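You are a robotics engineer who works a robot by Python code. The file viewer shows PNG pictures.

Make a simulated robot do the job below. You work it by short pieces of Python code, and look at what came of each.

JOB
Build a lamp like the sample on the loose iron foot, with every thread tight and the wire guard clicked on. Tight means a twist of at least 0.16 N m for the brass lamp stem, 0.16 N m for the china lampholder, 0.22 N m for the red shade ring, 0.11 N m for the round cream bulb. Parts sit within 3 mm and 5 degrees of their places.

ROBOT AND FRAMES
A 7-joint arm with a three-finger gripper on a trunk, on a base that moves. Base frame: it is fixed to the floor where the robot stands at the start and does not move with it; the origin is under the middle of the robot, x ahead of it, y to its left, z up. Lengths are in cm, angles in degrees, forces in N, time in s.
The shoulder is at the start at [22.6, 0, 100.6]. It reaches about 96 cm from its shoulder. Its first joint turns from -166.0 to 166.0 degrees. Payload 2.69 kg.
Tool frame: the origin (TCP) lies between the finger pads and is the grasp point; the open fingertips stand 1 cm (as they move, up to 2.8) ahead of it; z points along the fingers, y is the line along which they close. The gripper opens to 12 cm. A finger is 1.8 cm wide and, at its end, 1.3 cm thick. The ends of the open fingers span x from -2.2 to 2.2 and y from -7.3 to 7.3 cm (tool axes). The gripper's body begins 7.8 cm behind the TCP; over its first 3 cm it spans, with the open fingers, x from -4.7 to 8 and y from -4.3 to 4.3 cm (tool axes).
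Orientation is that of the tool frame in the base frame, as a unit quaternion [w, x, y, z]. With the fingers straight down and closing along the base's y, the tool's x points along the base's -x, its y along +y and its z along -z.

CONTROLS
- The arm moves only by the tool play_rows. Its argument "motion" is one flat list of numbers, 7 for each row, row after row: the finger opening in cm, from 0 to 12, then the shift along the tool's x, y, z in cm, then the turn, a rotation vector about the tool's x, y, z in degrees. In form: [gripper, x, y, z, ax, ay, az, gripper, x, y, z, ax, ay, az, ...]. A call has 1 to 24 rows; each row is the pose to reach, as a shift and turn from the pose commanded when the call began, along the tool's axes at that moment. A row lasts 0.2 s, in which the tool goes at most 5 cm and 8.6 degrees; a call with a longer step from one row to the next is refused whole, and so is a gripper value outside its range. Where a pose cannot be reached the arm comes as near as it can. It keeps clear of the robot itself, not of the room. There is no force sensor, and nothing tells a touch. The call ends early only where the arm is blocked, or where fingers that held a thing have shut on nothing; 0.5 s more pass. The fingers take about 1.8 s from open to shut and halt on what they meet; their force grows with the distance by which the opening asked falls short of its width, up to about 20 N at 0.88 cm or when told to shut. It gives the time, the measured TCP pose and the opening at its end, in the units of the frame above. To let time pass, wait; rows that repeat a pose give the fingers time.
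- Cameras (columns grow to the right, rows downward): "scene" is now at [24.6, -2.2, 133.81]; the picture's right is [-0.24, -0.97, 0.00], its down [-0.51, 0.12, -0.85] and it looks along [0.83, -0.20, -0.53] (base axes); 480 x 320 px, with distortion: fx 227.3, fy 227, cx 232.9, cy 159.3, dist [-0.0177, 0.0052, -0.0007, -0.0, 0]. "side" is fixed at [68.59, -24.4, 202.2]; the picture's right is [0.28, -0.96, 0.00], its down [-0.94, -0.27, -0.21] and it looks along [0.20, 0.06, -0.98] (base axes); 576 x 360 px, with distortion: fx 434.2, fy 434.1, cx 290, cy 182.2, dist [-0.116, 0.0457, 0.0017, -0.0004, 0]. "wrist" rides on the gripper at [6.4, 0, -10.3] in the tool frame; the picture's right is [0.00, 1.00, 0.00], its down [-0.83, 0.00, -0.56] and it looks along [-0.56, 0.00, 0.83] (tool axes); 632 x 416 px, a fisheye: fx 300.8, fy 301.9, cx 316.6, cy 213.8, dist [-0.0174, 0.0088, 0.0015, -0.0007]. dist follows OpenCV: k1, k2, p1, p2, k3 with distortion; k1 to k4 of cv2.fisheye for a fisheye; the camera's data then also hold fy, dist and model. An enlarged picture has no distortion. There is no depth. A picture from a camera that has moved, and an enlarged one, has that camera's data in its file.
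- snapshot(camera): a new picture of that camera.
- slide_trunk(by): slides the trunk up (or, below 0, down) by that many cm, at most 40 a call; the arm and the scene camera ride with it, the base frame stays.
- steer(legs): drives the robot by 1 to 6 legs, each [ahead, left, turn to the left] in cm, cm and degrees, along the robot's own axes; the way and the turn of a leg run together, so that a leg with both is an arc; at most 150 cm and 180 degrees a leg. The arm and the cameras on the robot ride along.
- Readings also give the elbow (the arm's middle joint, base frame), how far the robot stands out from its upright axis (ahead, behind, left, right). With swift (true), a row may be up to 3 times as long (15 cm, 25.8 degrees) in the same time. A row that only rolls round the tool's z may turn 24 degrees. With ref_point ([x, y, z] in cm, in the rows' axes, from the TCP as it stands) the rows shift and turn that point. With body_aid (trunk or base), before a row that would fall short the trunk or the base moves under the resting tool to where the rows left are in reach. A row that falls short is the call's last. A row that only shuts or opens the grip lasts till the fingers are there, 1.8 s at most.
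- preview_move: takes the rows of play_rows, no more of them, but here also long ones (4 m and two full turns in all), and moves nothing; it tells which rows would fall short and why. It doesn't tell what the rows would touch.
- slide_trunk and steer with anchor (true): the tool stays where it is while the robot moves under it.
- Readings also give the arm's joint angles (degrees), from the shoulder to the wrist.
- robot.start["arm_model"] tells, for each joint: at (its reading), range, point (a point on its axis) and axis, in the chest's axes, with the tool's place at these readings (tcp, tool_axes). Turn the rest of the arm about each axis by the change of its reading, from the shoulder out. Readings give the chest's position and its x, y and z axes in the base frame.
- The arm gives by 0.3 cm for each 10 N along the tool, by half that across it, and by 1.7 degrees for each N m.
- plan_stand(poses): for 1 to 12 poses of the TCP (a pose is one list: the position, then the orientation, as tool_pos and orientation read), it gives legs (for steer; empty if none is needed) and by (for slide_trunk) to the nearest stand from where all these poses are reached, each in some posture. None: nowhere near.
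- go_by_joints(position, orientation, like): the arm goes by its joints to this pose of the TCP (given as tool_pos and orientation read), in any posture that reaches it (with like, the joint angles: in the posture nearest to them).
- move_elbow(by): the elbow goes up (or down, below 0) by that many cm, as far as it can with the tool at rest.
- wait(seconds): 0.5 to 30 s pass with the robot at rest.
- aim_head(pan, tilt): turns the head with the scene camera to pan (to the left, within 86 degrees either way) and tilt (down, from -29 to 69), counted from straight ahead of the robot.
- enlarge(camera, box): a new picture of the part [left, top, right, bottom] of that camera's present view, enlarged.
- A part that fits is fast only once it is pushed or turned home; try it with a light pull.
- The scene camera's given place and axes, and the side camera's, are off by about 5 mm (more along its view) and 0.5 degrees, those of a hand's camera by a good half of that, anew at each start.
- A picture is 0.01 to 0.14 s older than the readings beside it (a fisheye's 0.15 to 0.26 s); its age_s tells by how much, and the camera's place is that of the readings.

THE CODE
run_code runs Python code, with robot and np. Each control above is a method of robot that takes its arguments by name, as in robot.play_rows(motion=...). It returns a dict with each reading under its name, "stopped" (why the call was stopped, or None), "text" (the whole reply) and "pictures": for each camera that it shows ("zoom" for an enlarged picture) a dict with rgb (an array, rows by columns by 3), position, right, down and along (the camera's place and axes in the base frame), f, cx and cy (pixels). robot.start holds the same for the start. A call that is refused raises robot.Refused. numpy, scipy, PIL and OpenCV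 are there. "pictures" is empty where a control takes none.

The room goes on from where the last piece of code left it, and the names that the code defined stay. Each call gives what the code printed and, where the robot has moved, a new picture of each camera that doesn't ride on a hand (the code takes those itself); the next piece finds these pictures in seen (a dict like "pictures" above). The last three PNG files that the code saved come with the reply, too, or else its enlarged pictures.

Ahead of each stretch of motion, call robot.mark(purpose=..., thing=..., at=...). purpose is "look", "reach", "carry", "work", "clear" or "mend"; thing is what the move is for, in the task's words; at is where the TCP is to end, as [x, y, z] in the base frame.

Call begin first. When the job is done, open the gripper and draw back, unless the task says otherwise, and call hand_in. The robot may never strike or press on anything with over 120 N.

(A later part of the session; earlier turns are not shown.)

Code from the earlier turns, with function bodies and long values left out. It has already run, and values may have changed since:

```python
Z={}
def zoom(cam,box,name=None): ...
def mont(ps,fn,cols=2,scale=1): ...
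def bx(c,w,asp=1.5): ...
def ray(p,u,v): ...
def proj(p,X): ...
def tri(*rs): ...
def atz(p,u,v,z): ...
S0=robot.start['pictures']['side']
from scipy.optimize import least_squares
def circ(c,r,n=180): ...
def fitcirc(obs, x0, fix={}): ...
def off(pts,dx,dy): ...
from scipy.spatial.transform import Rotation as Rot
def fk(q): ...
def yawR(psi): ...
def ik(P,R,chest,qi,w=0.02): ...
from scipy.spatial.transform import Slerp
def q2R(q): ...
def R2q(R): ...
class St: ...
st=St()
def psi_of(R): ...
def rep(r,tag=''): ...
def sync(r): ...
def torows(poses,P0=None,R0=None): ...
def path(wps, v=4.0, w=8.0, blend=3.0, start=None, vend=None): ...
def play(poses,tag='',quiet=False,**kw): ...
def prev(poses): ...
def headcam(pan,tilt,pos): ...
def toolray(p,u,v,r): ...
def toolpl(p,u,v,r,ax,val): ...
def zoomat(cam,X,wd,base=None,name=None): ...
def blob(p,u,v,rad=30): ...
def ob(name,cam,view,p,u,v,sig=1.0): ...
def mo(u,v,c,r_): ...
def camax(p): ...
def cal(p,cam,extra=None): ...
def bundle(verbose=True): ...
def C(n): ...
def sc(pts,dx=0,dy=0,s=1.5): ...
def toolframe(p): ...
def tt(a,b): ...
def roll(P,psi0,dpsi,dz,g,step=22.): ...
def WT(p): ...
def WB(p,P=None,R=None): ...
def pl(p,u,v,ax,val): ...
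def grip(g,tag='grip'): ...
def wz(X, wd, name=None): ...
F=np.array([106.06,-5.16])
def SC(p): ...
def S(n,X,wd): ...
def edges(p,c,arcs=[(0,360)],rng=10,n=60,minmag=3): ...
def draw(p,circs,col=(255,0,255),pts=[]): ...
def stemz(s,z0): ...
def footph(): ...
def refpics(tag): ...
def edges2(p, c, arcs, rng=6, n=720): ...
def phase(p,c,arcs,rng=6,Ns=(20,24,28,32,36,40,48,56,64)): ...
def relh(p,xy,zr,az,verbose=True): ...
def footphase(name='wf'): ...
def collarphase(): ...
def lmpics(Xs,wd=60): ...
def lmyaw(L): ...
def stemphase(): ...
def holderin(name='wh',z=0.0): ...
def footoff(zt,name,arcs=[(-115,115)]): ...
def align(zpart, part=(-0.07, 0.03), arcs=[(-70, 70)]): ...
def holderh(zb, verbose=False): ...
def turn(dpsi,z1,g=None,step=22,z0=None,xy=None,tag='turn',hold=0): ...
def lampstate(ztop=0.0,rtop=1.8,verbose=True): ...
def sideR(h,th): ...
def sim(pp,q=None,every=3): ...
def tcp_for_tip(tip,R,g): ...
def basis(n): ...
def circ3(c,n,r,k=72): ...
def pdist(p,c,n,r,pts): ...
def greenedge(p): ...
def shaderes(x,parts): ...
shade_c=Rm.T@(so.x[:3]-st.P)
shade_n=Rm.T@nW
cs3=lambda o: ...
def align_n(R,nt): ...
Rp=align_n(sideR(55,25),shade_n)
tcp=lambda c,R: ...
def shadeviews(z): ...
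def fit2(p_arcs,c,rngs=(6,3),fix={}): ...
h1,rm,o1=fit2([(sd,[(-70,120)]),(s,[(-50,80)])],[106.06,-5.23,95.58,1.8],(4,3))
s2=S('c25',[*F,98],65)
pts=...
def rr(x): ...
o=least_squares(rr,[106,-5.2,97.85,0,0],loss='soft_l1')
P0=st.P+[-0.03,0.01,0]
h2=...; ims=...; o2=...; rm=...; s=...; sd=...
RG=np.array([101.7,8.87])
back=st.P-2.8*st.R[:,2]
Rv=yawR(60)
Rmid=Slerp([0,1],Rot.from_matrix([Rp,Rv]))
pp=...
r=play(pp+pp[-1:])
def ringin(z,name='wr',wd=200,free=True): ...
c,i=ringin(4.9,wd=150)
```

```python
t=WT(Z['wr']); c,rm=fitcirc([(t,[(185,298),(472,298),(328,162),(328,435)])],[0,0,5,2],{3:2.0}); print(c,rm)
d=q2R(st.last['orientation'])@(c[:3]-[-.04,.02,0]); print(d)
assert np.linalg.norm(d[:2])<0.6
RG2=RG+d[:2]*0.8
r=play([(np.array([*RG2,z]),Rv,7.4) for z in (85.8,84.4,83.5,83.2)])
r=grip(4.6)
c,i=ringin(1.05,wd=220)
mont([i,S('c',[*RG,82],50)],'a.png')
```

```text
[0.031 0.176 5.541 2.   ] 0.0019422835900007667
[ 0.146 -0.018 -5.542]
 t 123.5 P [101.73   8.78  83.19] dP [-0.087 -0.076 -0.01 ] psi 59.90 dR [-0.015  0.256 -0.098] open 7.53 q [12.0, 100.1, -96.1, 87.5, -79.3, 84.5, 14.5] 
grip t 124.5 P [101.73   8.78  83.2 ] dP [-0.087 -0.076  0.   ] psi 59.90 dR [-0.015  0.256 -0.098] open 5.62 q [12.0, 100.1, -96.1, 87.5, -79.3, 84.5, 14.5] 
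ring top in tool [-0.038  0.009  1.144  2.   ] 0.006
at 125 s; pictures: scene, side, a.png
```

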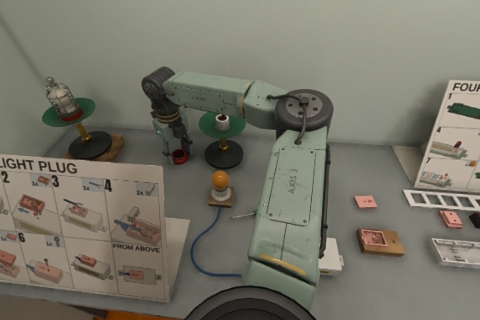

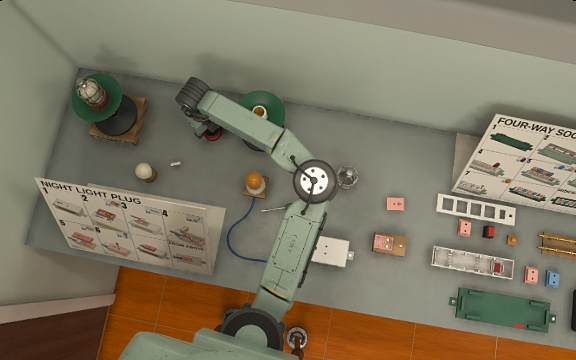

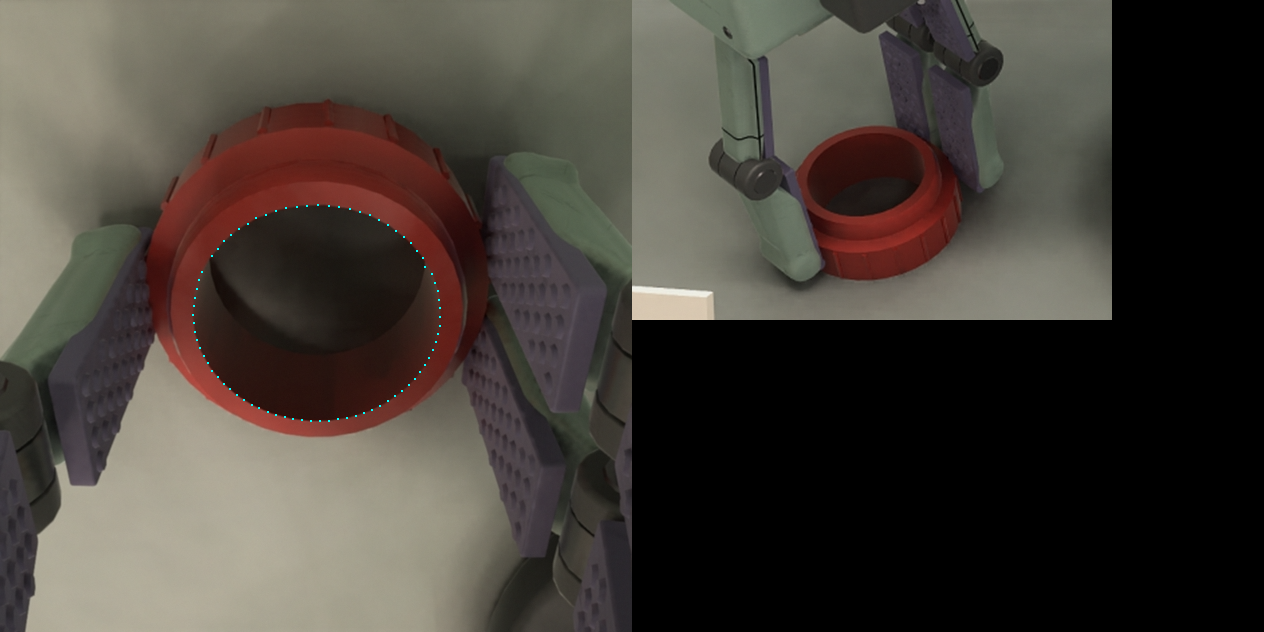

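```python
robot.mark(purpose='carry',thing='red shade ring',at=[106.03,-5.28,96.6])
A=np.array([106.03,-5.28])
pp=path([([*RG2,84.2],yawR(62),4.6,0.6),([*RG2,98.8],yawR(140),4.6,2.4),([102.6,6,100.6],yawR(160),4.6,2.4),([105.7,-4.2,100.4],yawR(222),4.6,2.2),([*A,99.25],yawR(222),4.6,0.9)],w=8.3)
print(len(pp))
r=play(pp); r=robot.wait(seconds=0.5); rep(r)
c,i=ringin(1.14,wd=220)
s=S('c26',[*F,96],40); zoomat('side',[*F,96],50,S0,'s_x'); sd=C('s_x')
wz([0,0,5.1],300,'w26')
cc=[[106.01,-5.24,96.0,2.85],[106.01,-5.24,98.2,2.4]]
mont([draw(WT(Z['wr']),[[0,0,3.75,1.8],[0,0,3.75,1.43]]),draw(WT(Z['w26']),[[0,0,5.15,6.88]]),draw(s,cc),draw(sd,cc)],'a.png',2,1.2)
```

```text
24
 t 129.7 P [106.06  -5.32  99.39] dP [ 0.03 -0.04  0.14] psi -138.31 dR [ 0.025  0.255 -0.311] open 5.62 q [27.0, 103.3, -75.7, 84.1, -77.6, 105.4, -161.1] 
 t 130.2 P [106.06  -5.32  99.38] dP [ 0.03 -0.04  0.13] psi -137.91 dR [-0.082  0.214  0.091] open 5.62 q [27.0, 103.2, -75.7, 84.1, -77.6, 105.4, -161.6] 
ring top in tool [-0.034  0.008  1.134  2.   ] 0.005
at 130 s; pictures: scene, side, a.png
```

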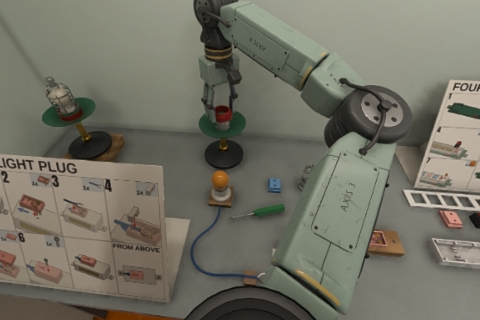

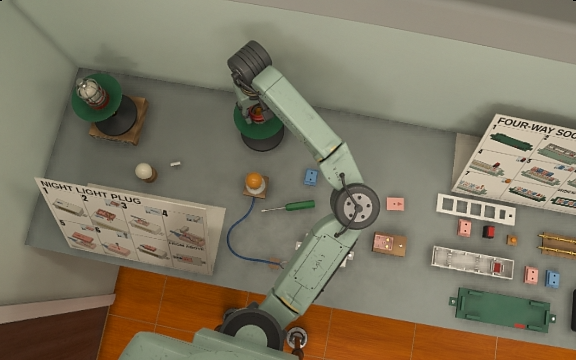

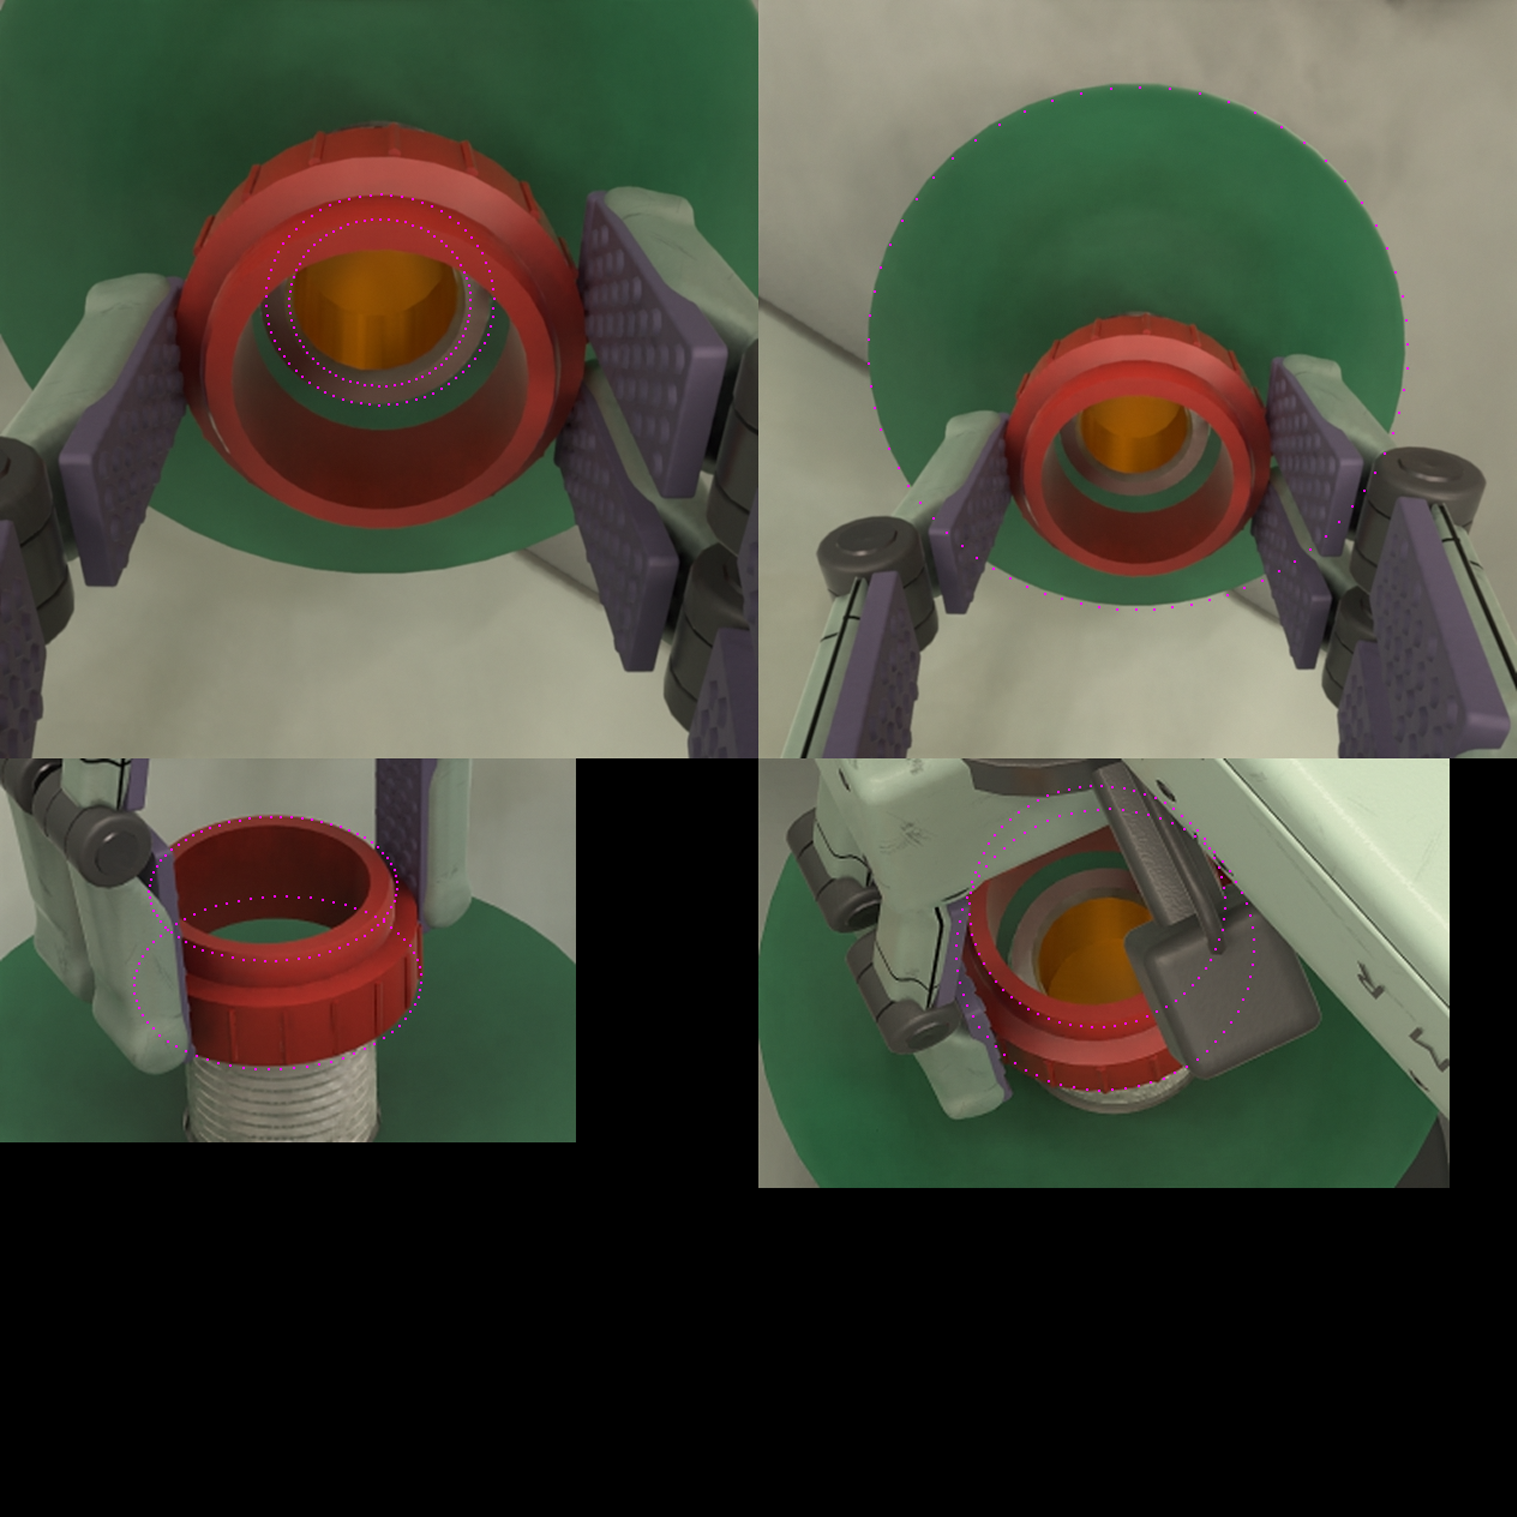

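```python
A=A+[0,-0.06]
r=play([(np.array([*A,z]),yawR(222),4.6) for z in (99.05,98.75,98.4,98.0)])
if r['tool_pos'][2]-st.P[2]<0.3:
    r=play([(np.array([*A,z]),yawR(222),4.6) for z in (97.5,97.05,96.75,96.6)])
    if r['tool_pos'][2]-st.P[2]<0.22:
        r=play([(np.array([*A,z]),yawR(222),4.6) for z in (96.4,96.28,96.28)])
def ringstate(ztop=1.14):
    zt=st.last['tool_pos'][2]-94.15
    wz([0,0,zt+1],360,'wsh'); t=WT(Z['wsh']); c=np.array([0,0,zt,6.88])
    for rng in (12,4):
        e=edges2(t,c,[(-100,100)],rng,120); c,rm=fitcirc([(t,e)],c,{3:6.88})
    N,amp,ph=phase(t,c,[(-100,100)],4,range(30,70)); ps=psi_of(st.R)
    wz([0,0,ztop+.3],200,'wr'); t2=WT(Z['wr']); c2=np.array([-.03,0,ztop,2.0])
    for rng in (10,4):
        e2=edges2(t2,c2,[(-75,75)],rng,80)+edges2(t2,c2,[(120,240)],min(rng,5),80); c2,rm2=fitcirc([(t2,e2)],c2,{3:2.0})
    print('shade',c[:3],round(rm,3),N,amp,'ph',round(float((ps-ph)%(360/N)),2),'ring',c2[:3],round(rm2,3),'ring top over rim %.3f'%(c[2]-c2[2]))
    return [draw(t,[],pts=e),draw(t2,[],pts=e2),S('c27',[*F,94.5],40)]
mont(ringstate(),'a.png',3)
```

```text
t 131.4 P [106.04  -5.28  98.24] dP [0.01 0.06 0.24] psi -137.91 dR [-0.082  0.214  0.091] open 5.62 q [27.4, 102.3, -76.4, 85.2, -78.3, 104.4, -161.3] 
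 t 132.4 P [106.14  -5.33  96.63] dP [0.11 0.01 0.03] psi -137.91 dR [-0.148  0.066  0.091] open 5.62 q [27.7, 101.2, -77.2, 86.2, -79.2, 103.4, -161.0] 
 t 133.0 P [106.11  -5.33  96.63] dP [0.08 0.01 0.35] psi -137.91 dR [0.    0.    0.091] open 5.62 q [27.8, 101.2, -77.2, 86.5, -79.4, 103.2, -160.9] 
shade [0.038 0.055 2.671] 0.013 48 0.0055 ph 0.98 ring [-0.028  0.01   1.135] 0.008 ring top over rim 1.536
at 133 s; pictures: scene, side, a.png
```

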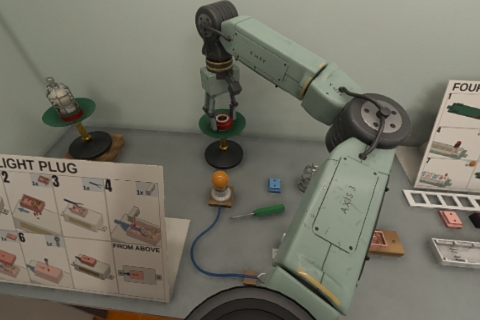

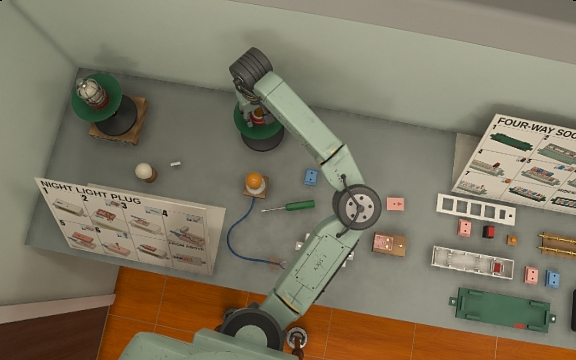

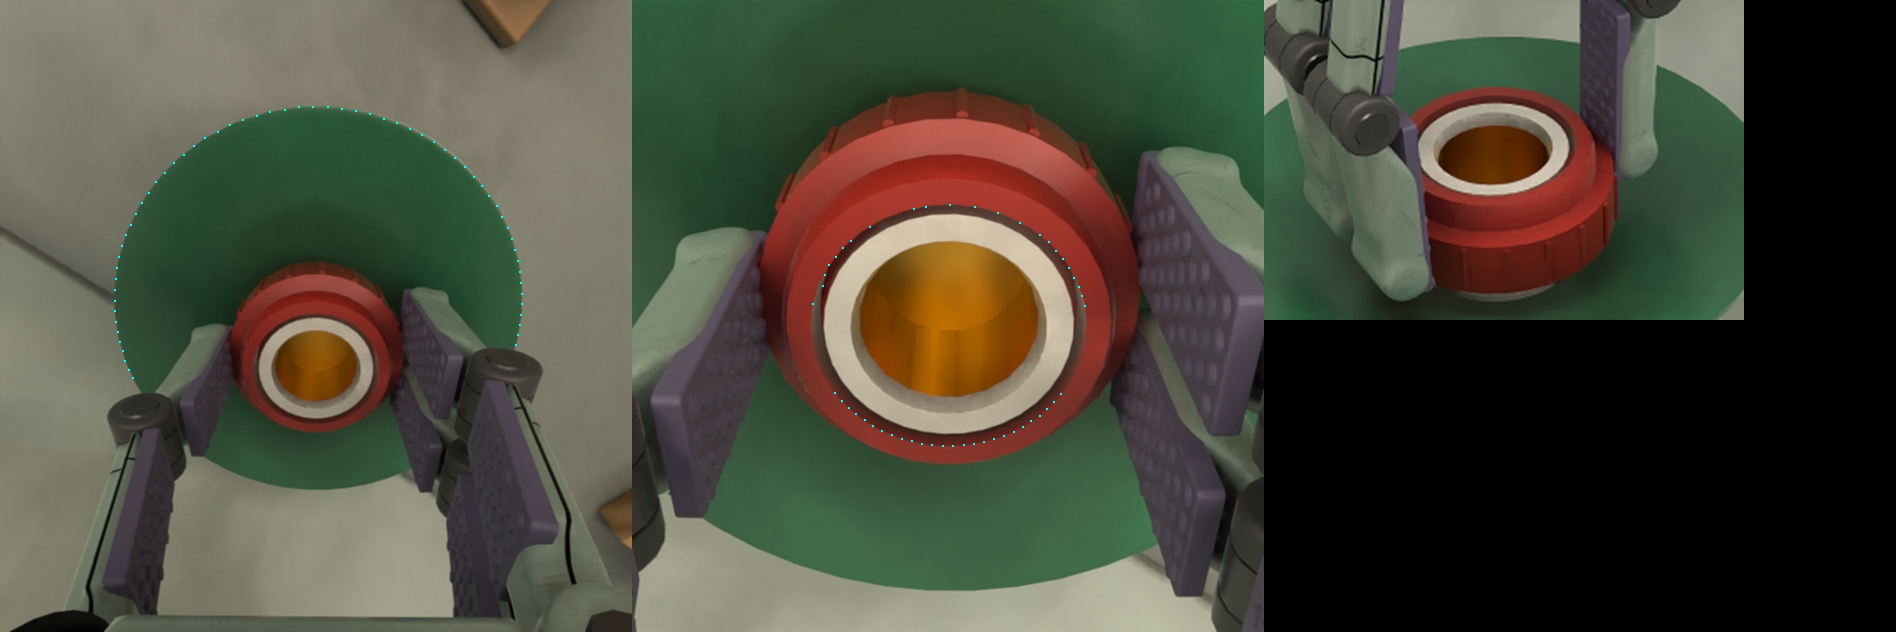

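```python
robot.mark(purpose='work',thing='red shade ring',at=[106.03,-5.3,95.85])
def holdertop_in():
    t=WT(Z['wr']); z=st.last['tool_pos'][2]-95.55; c=np.array([0,0,z,1.8])
    for rng in (10,4):
        e=edges2(t,c,[(0,360)],rng,80); c,rm=fitcirc([(t,e)],c,{3:1.8})
    ph=phase(t,c,[(0,360)],4,[36])
    print('holder top',c[:3],round(rm,3),'ph',round((psi_of(st.R)-ph[2])%10,2),ph[1])
holdertop_in()
r=turn(-328,96.17,xy=[106.02,-5.3],hold=1)
ims=ringstate(); holdertop_in()
mont(ims,'a.png',3)
```

```text
holder top [0.088 0.009 1.026] 0.002 ph 9.78 0.0027
turn t 136.4 P [106.03  -5.26  96.42] dP [0.01 0.04 0.25] psi -106.17 dR [-0.138  0.183 -0.169] open 5.62 q [29.1, 115.3, -92.4, 86.5, -64.6, 89.5, 162.9] 
shade [-0.011  0.004  2.551] 0.015 48 0.0055 ph 1.82 ring [-0.08   0.012  1.28 ] 0.012 ring top over rim 1.272
holder top [0.08  0.006 0.77 ] 0.002 ph 3.42 0.0025
at 136 s; pictures: scene, side, a.png
```

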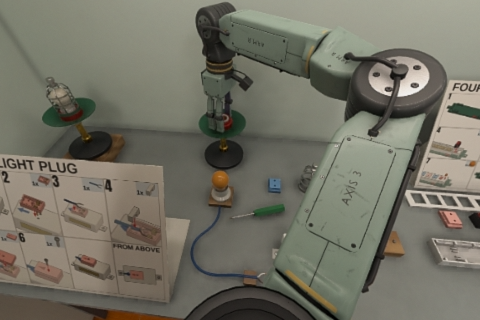

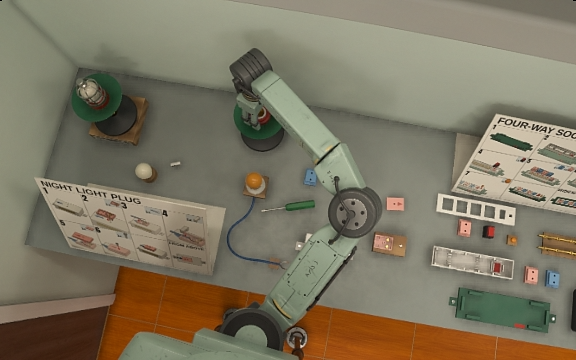

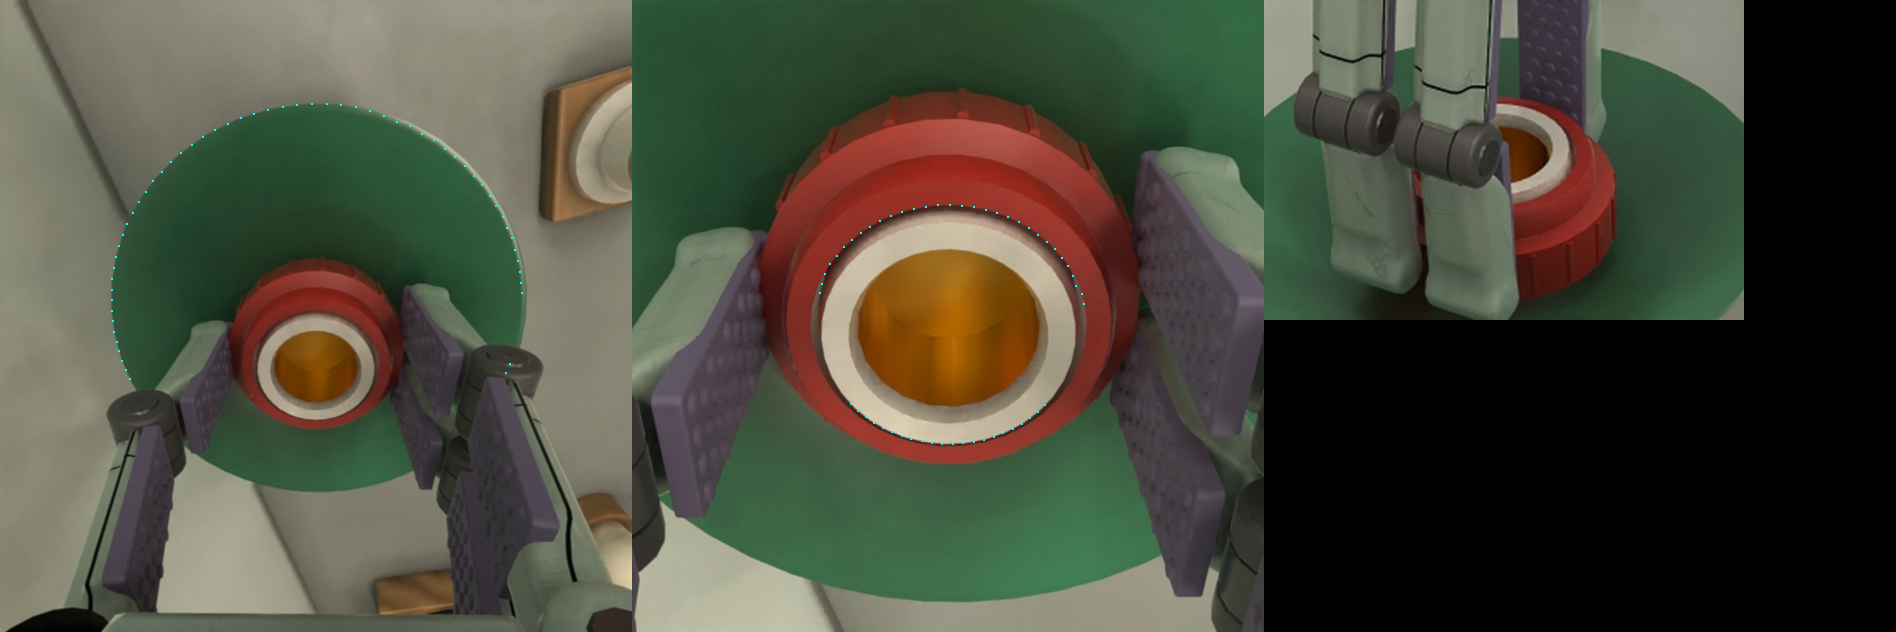

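```python
def ringtop_in():
    t=WT(Z['wr']); c=np.array([-.03,0,1.14,2.0])
    for rng in (8,4):
        e=edges2(t,c,[(-80,80)],rng,100); c,rm=fitcirc([(t,e)],c,{3:2.0})
    print('ring top',c[:3],round(rm,3))
ringtop_in()
r=play([(st.P+[0,0,.13],st.R,7.0)]*2,'open')
if r['opening']<6.5: grip(7.0)
r=turn(328,96.3,step=23.5,tag='back')
grip(4.6)
ims=ringstate(); holdertop_in(); ringtop_in()
r=turn(-328,95.97,z0=96.23,hold=1)
ims+=ringstate(); holdertop_in(); ringtop_in()
mont(ims,'a.png',3)
```

```text
ring top [-0.026  0.009  1.128] 0.007
open t 137.0 P [106.02  -5.35  96.36] dP [ 0.   -0.05  0.06] psi -106.26 dR [-0.092 -0.069 -0.26 ] open 6.92 q [29.2, 115.3, -92.5, 86.7, -64.7, 89.3, 163.1] 
back t 140.4 P [106.    -5.34  96.38] dP [-0.02 -0.04  0.08] psi -137.80 dR [0.066 0.148 0.198] open 6.92 q [28.0, 101.1, -77.6, 86.6, -79.2, 102.8, -161.0] 
grip t 141.1 P [106.01  -5.35  96.38] dP [-0.01 -0.05  0.08] psi -137.80 dR [0.066 0.148 0.198] open 5.69 q [28.0, 101.1, -77.6, 86.6, -79.2, 102.8, -161.1] 
shade [0.021 0.054 2.288] 0.015 48 0.0054 ph 0.86 ring [-0.091  0.028  1.174] 0.013 ring top over rim 1.113
holder top [0.067 0.016 0.672] 0.003 ph 9.74 0.0028
ring top [-0.063  0.026  1.097] 0.008
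turn t 144.6 P [106.08  -5.3   96.02] dP [0.06 0.   0.05] psi -106.17 dR [ 0.     0.    -0.169] open 5.69 q [29.4, 113.0, -90.3, 87.0, -67.0, 90.9, 164.0] 
shade [-0.018  0.066  2.035] 0.028 48 0.0056 ph 5.98 ring [-0.08   0.013  1.022] 0.012 ring top over rim 1.014
holder top [0.054 0.012 0.421] 0.003 ph 7.19 0.0027
ring top [-0.066  0.016  0.986] 0.012
at 145 s; pictures: scene, side, a.png
```

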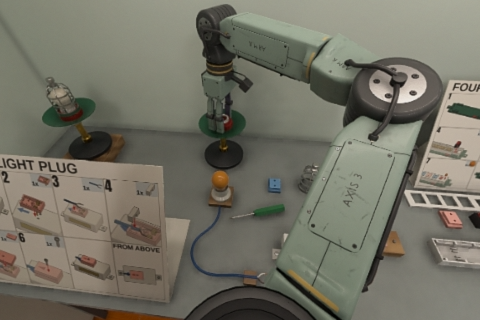

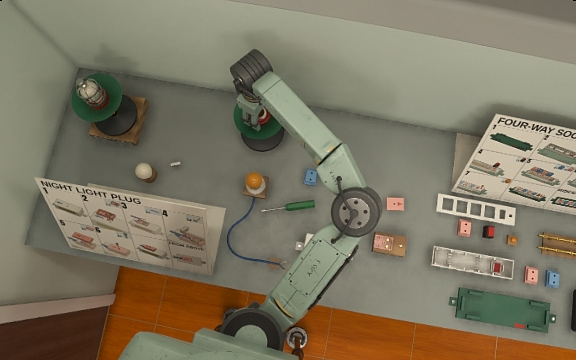

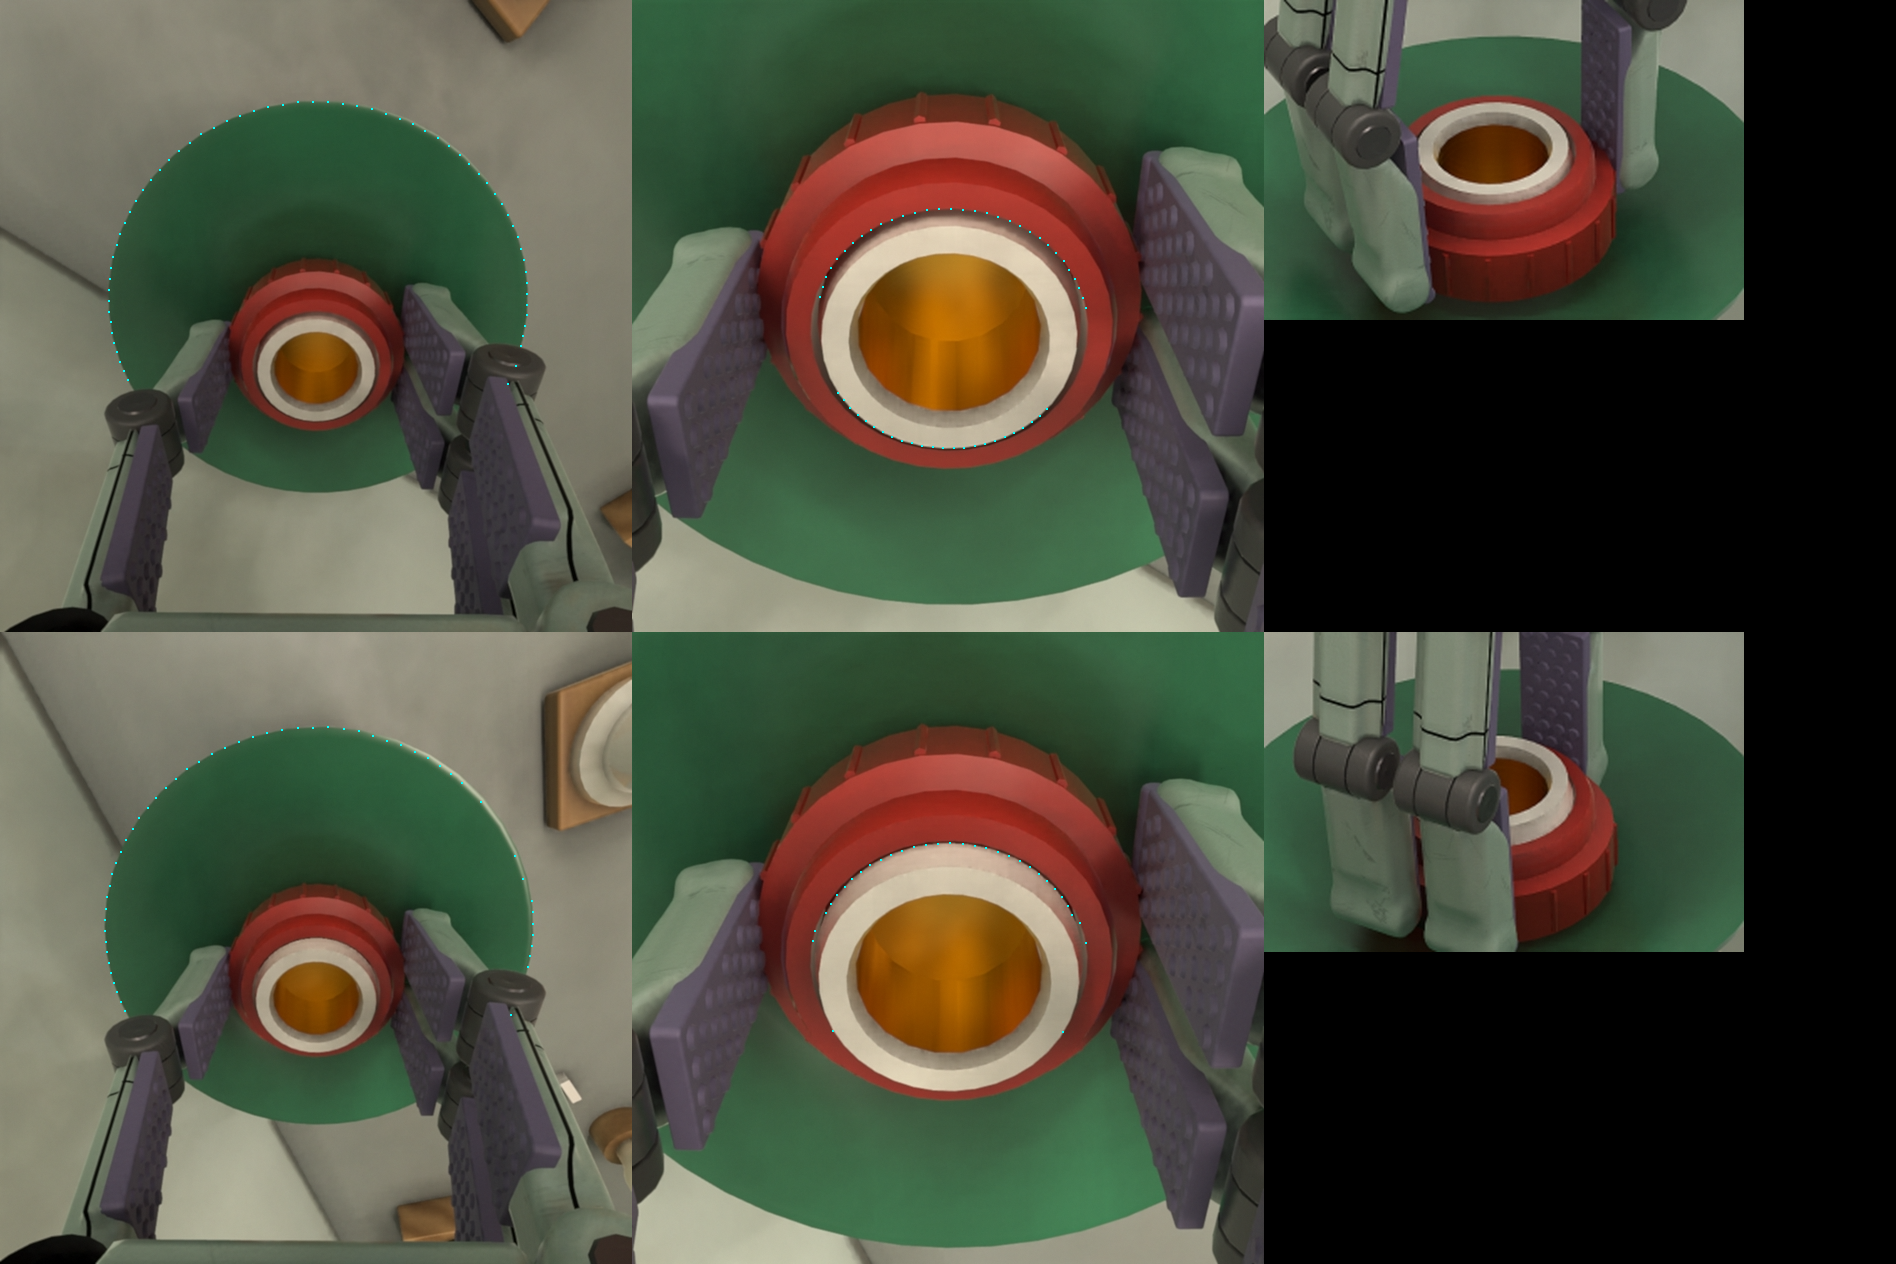

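```python
grip(6.9,'open')
r=turn(328,96.03,step=23.5,tag='back')
grip(5.05)
ims=ringstate(); holdertop_in()
r=turn(-270,95.78,z0=95.97,step=20,hold=2)
ims+=ringstate(); holdertop_in()
mont(ims,'a.png',3)
```

```text
open t 145.1 P [105.9   -5.39  95.98] dP [-0.12 -0.09  0.01] psi -106.51 dR [ 0.     0.    -0.512] open 6.89 q [29.5, 112.9, -90.4, 87.1, -67.1, 90.8, 164.2] 
back t 148.5 P [106.11  -5.17  96.18] dP [0.09 0.13 0.15] psi -137.80 dR [-0.041  0.107  0.198] open 6.89 q [28.0, 100.7, -77.4, 87.0, -79.7, 103.0, -160.8] 
grip t 149.6 P [105.89  -5.32  96.22] dP [-0.13 -0.02  0.19] psi -138.27 dR [-0.107 -0.041 -0.271] open 5.7 q [28.0, 100.8, -77.5, 86.9, -79.7, 103.0, -160.3] 
shade [-0.01   0.056  2.083] 0.013 48 0.006 ph 1.37 ring [-0.124  0.014  1.103] 0.013 ring top over rim 0.980
holder top [0.026 0.009 0.465] 0.002 ph 0.25 0.0028
turn t 152.9 P [106.07  -5.27  95.91] dP [0.05 0.03 0.13] psi -48.41 dR [-0.047 -0.105 -0.414] open 5.7 q [29.4, 110.6, -88.0, 87.1, -69.7, 92.9, 107.1] 
shade [-0.094  0.056  1.846] 0.007 48 0.0064 ph 0.17 ring [-0.2   -0.015  1.36 ] 0.016 ring top over rim 0.485
holder top [0.018 0.011 0.251] 0.003 ph 8.9 0.0027
at 153 s; pictures: scene, side, a.png
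```

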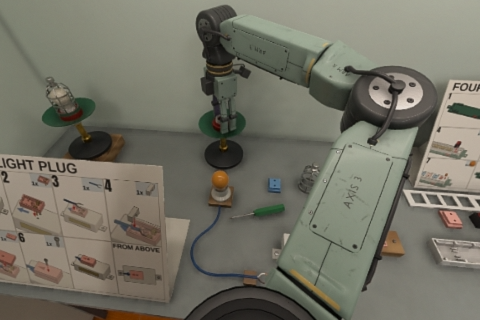

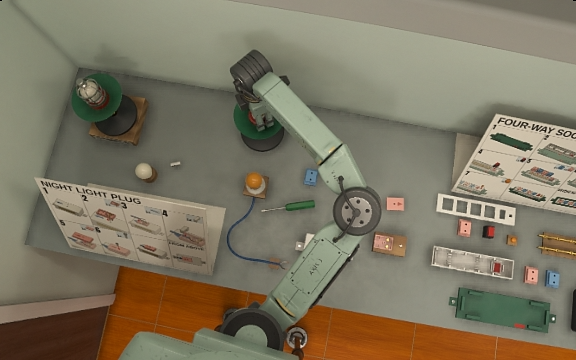

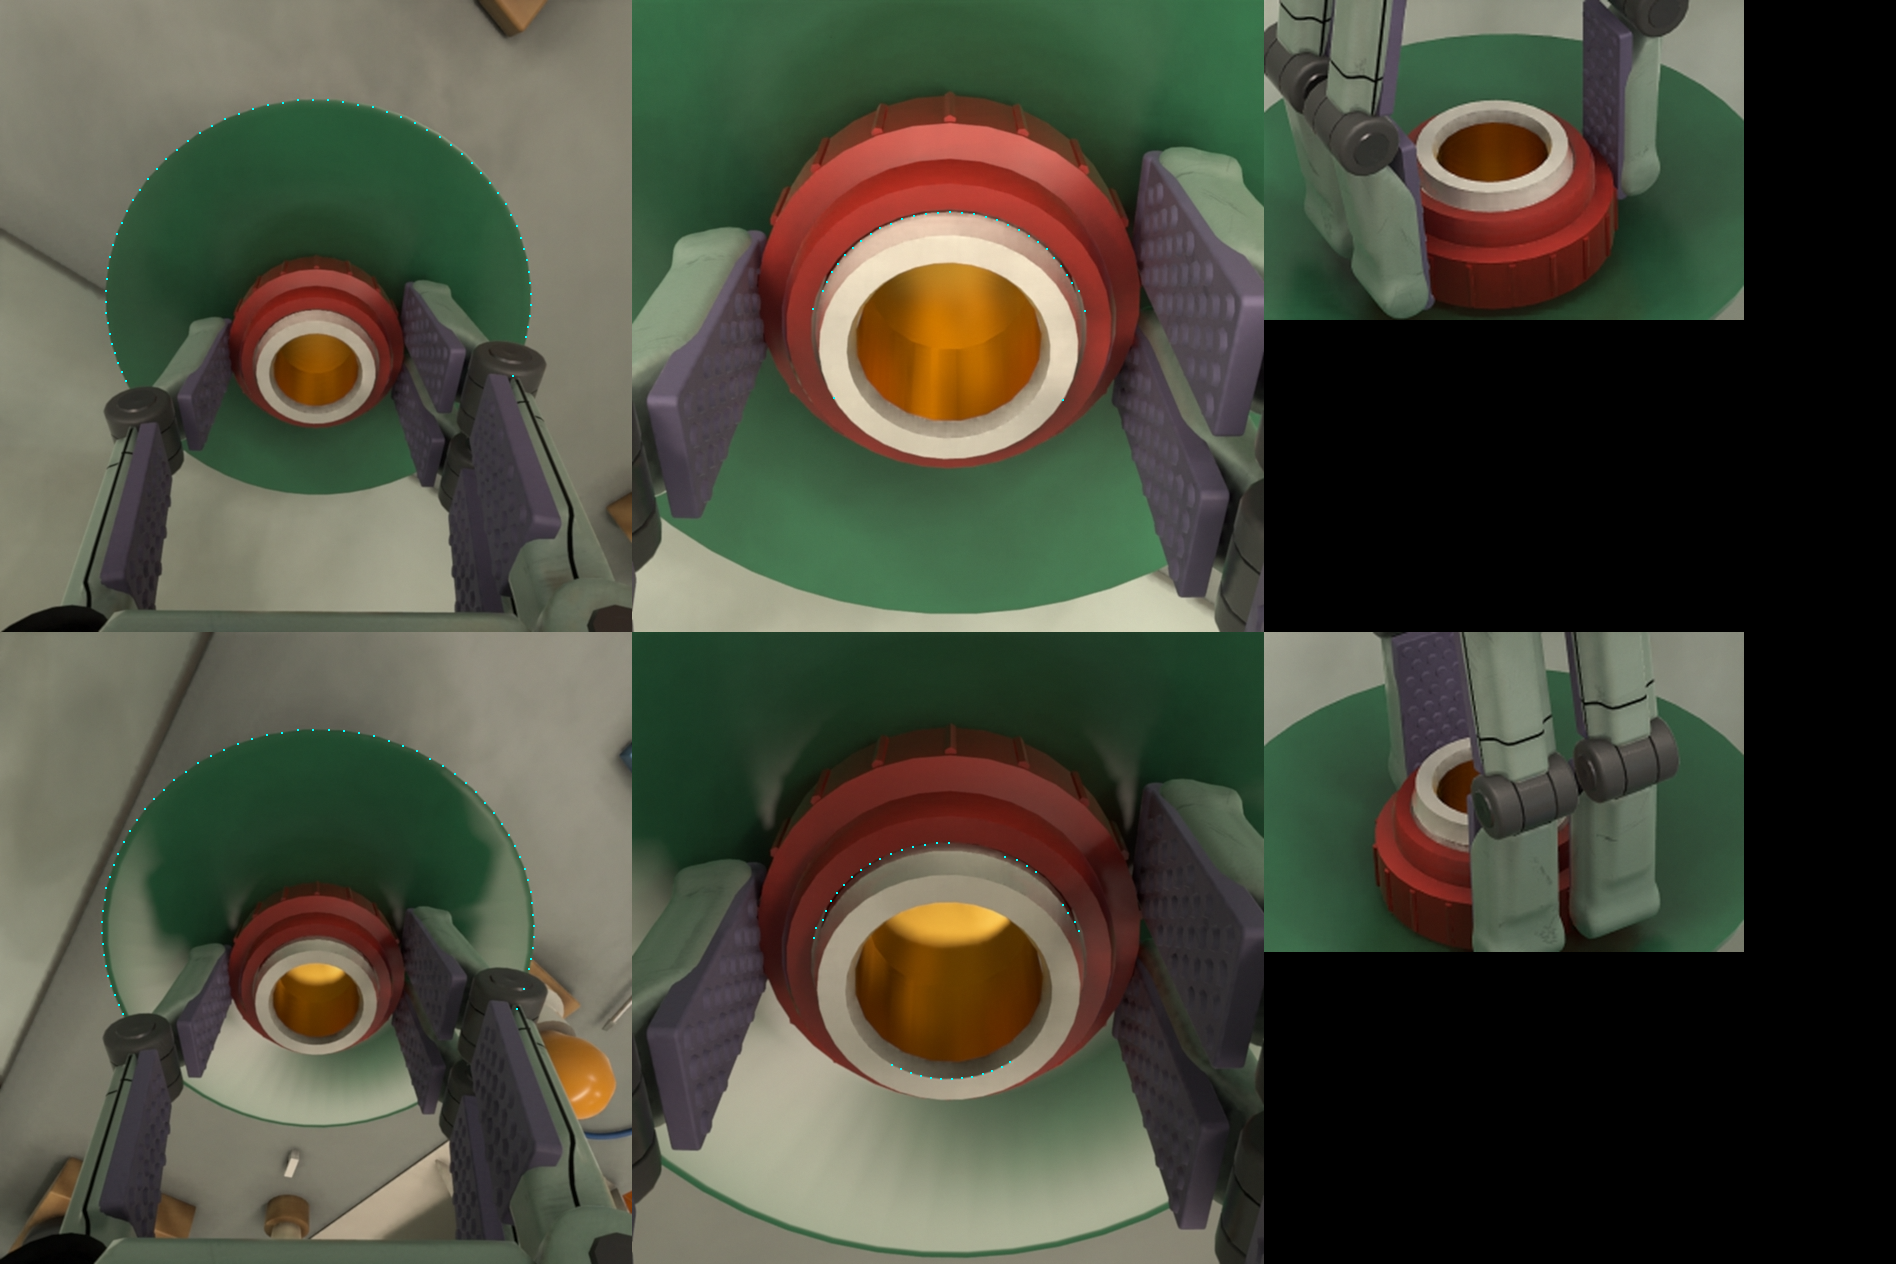

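```python
r=turn(-58,95.72,step=10,hold=3)
ims=ringstate(); holdertop_in()
mont(ims,'a.png',3)
```

```text
turn t 154.8 P [106.03  -5.27  95.86] dP [0.01 0.03 0.14] psi -106.42 dR [-0.321  0.045 -0.421] open 5.7 q [29.2, 112.6, -90.2, 86.9, -67.5, 91.3, 164.4] 
shade [-0.041  0.074  1.795] 0.021 48 0.0048 ph 1.47 ring [-0.192  0.017  1.319] 0.014 ring top over rim 0.476
holder top [0.042 0.013 0.179] 0.003 ph 0.38 0.0028
at 155 s; pictures: scene, side, a.png
```

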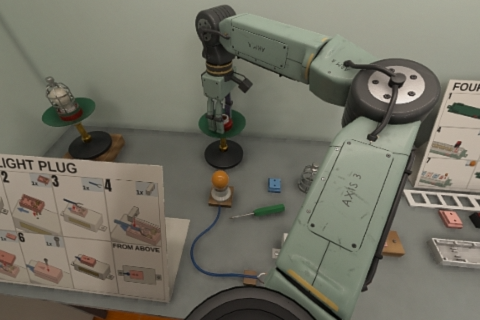

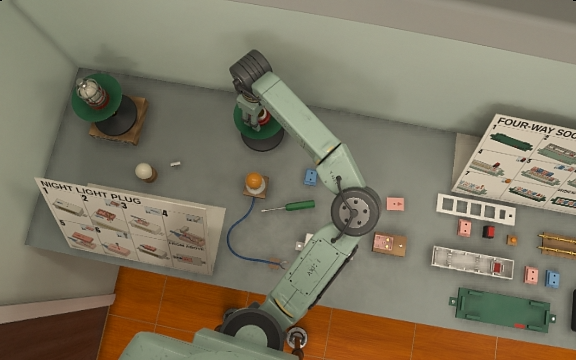

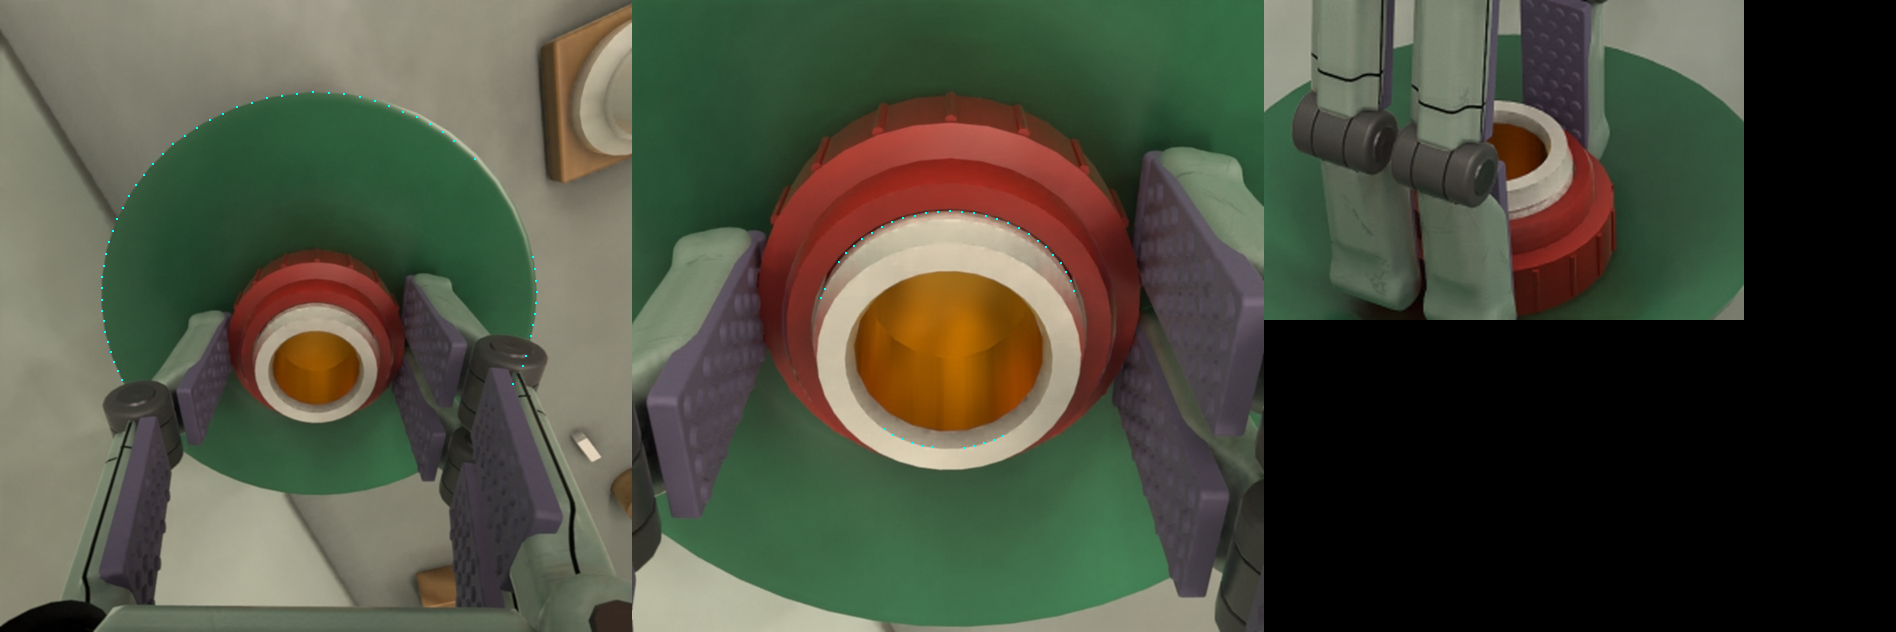

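```python
grip(6.8,'open')
r=turn(328,95.86,z0=95.84,step=23.5,tag='back')
grip(5.05)
ims=ringstate(); holdertop_in()
r=turn(-132,95.68,z0=95.8,step=14,hold=3)
ims+=ringstate(); holdertop_in()
mont(ims,'a.png',3)
```

```text
open t 155.4 P [105.98  -5.2   95.74] dP [-0.04  0.1   0.02] psi -105.94 dR [-0.23   0.114  0.061] open 6.76 q [29.2, 112.5, -90.2, 87.1, -67.6, 91.3, 164.1] 
back t 158.7 P [106.    -5.27  95.8 ] dP [-0.02  0.03 -0.06] psi -137.91 dR [-0.107 -0.041  0.091] open 6.76 q [28.0, 100.2, -77.2, 87.2, -80.2, 103.2, -160.4] 
grip t 159.8 P [106.16  -5.34  95.93] dP [ 0.14 -0.04  0.07] psi -137.91 dR [-0.107 -0.041  0.091] open 5.72 q [27.8, 100.2, -77.3, 86.9, -80.2, 103.2, -160.6] 
shade [0.049 0.066 1.831] 0.016 48 0.006 ph 1.07 ring [-0.12   0.03   1.313] 0.014 ring top over rim 0.519
holder top [0.09  0.015 0.215] 0.002 ph 9.82 0.0025
turn t 162.5 P [106.1   -5.13  95.74] dP [0.08 0.17 0.06] psi 90.24 dR [ 0.081 -0.081  0.243] open 5.7 q [29.2, 111.0, -88.4, 87.1, -69.1, 92.4, -31.6] 
shade [-0.23  -0.026  1.824] 0.017 48 0.0058 ph 0.42 ring [ 0.153 -0.06   0.923] 0.012 ring top over rim 0.901
holder top [-0.156  0.014  0.097] 0.002 ph 9.36 0.0028
at 163 s; pictures: scene, side, a.png
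```

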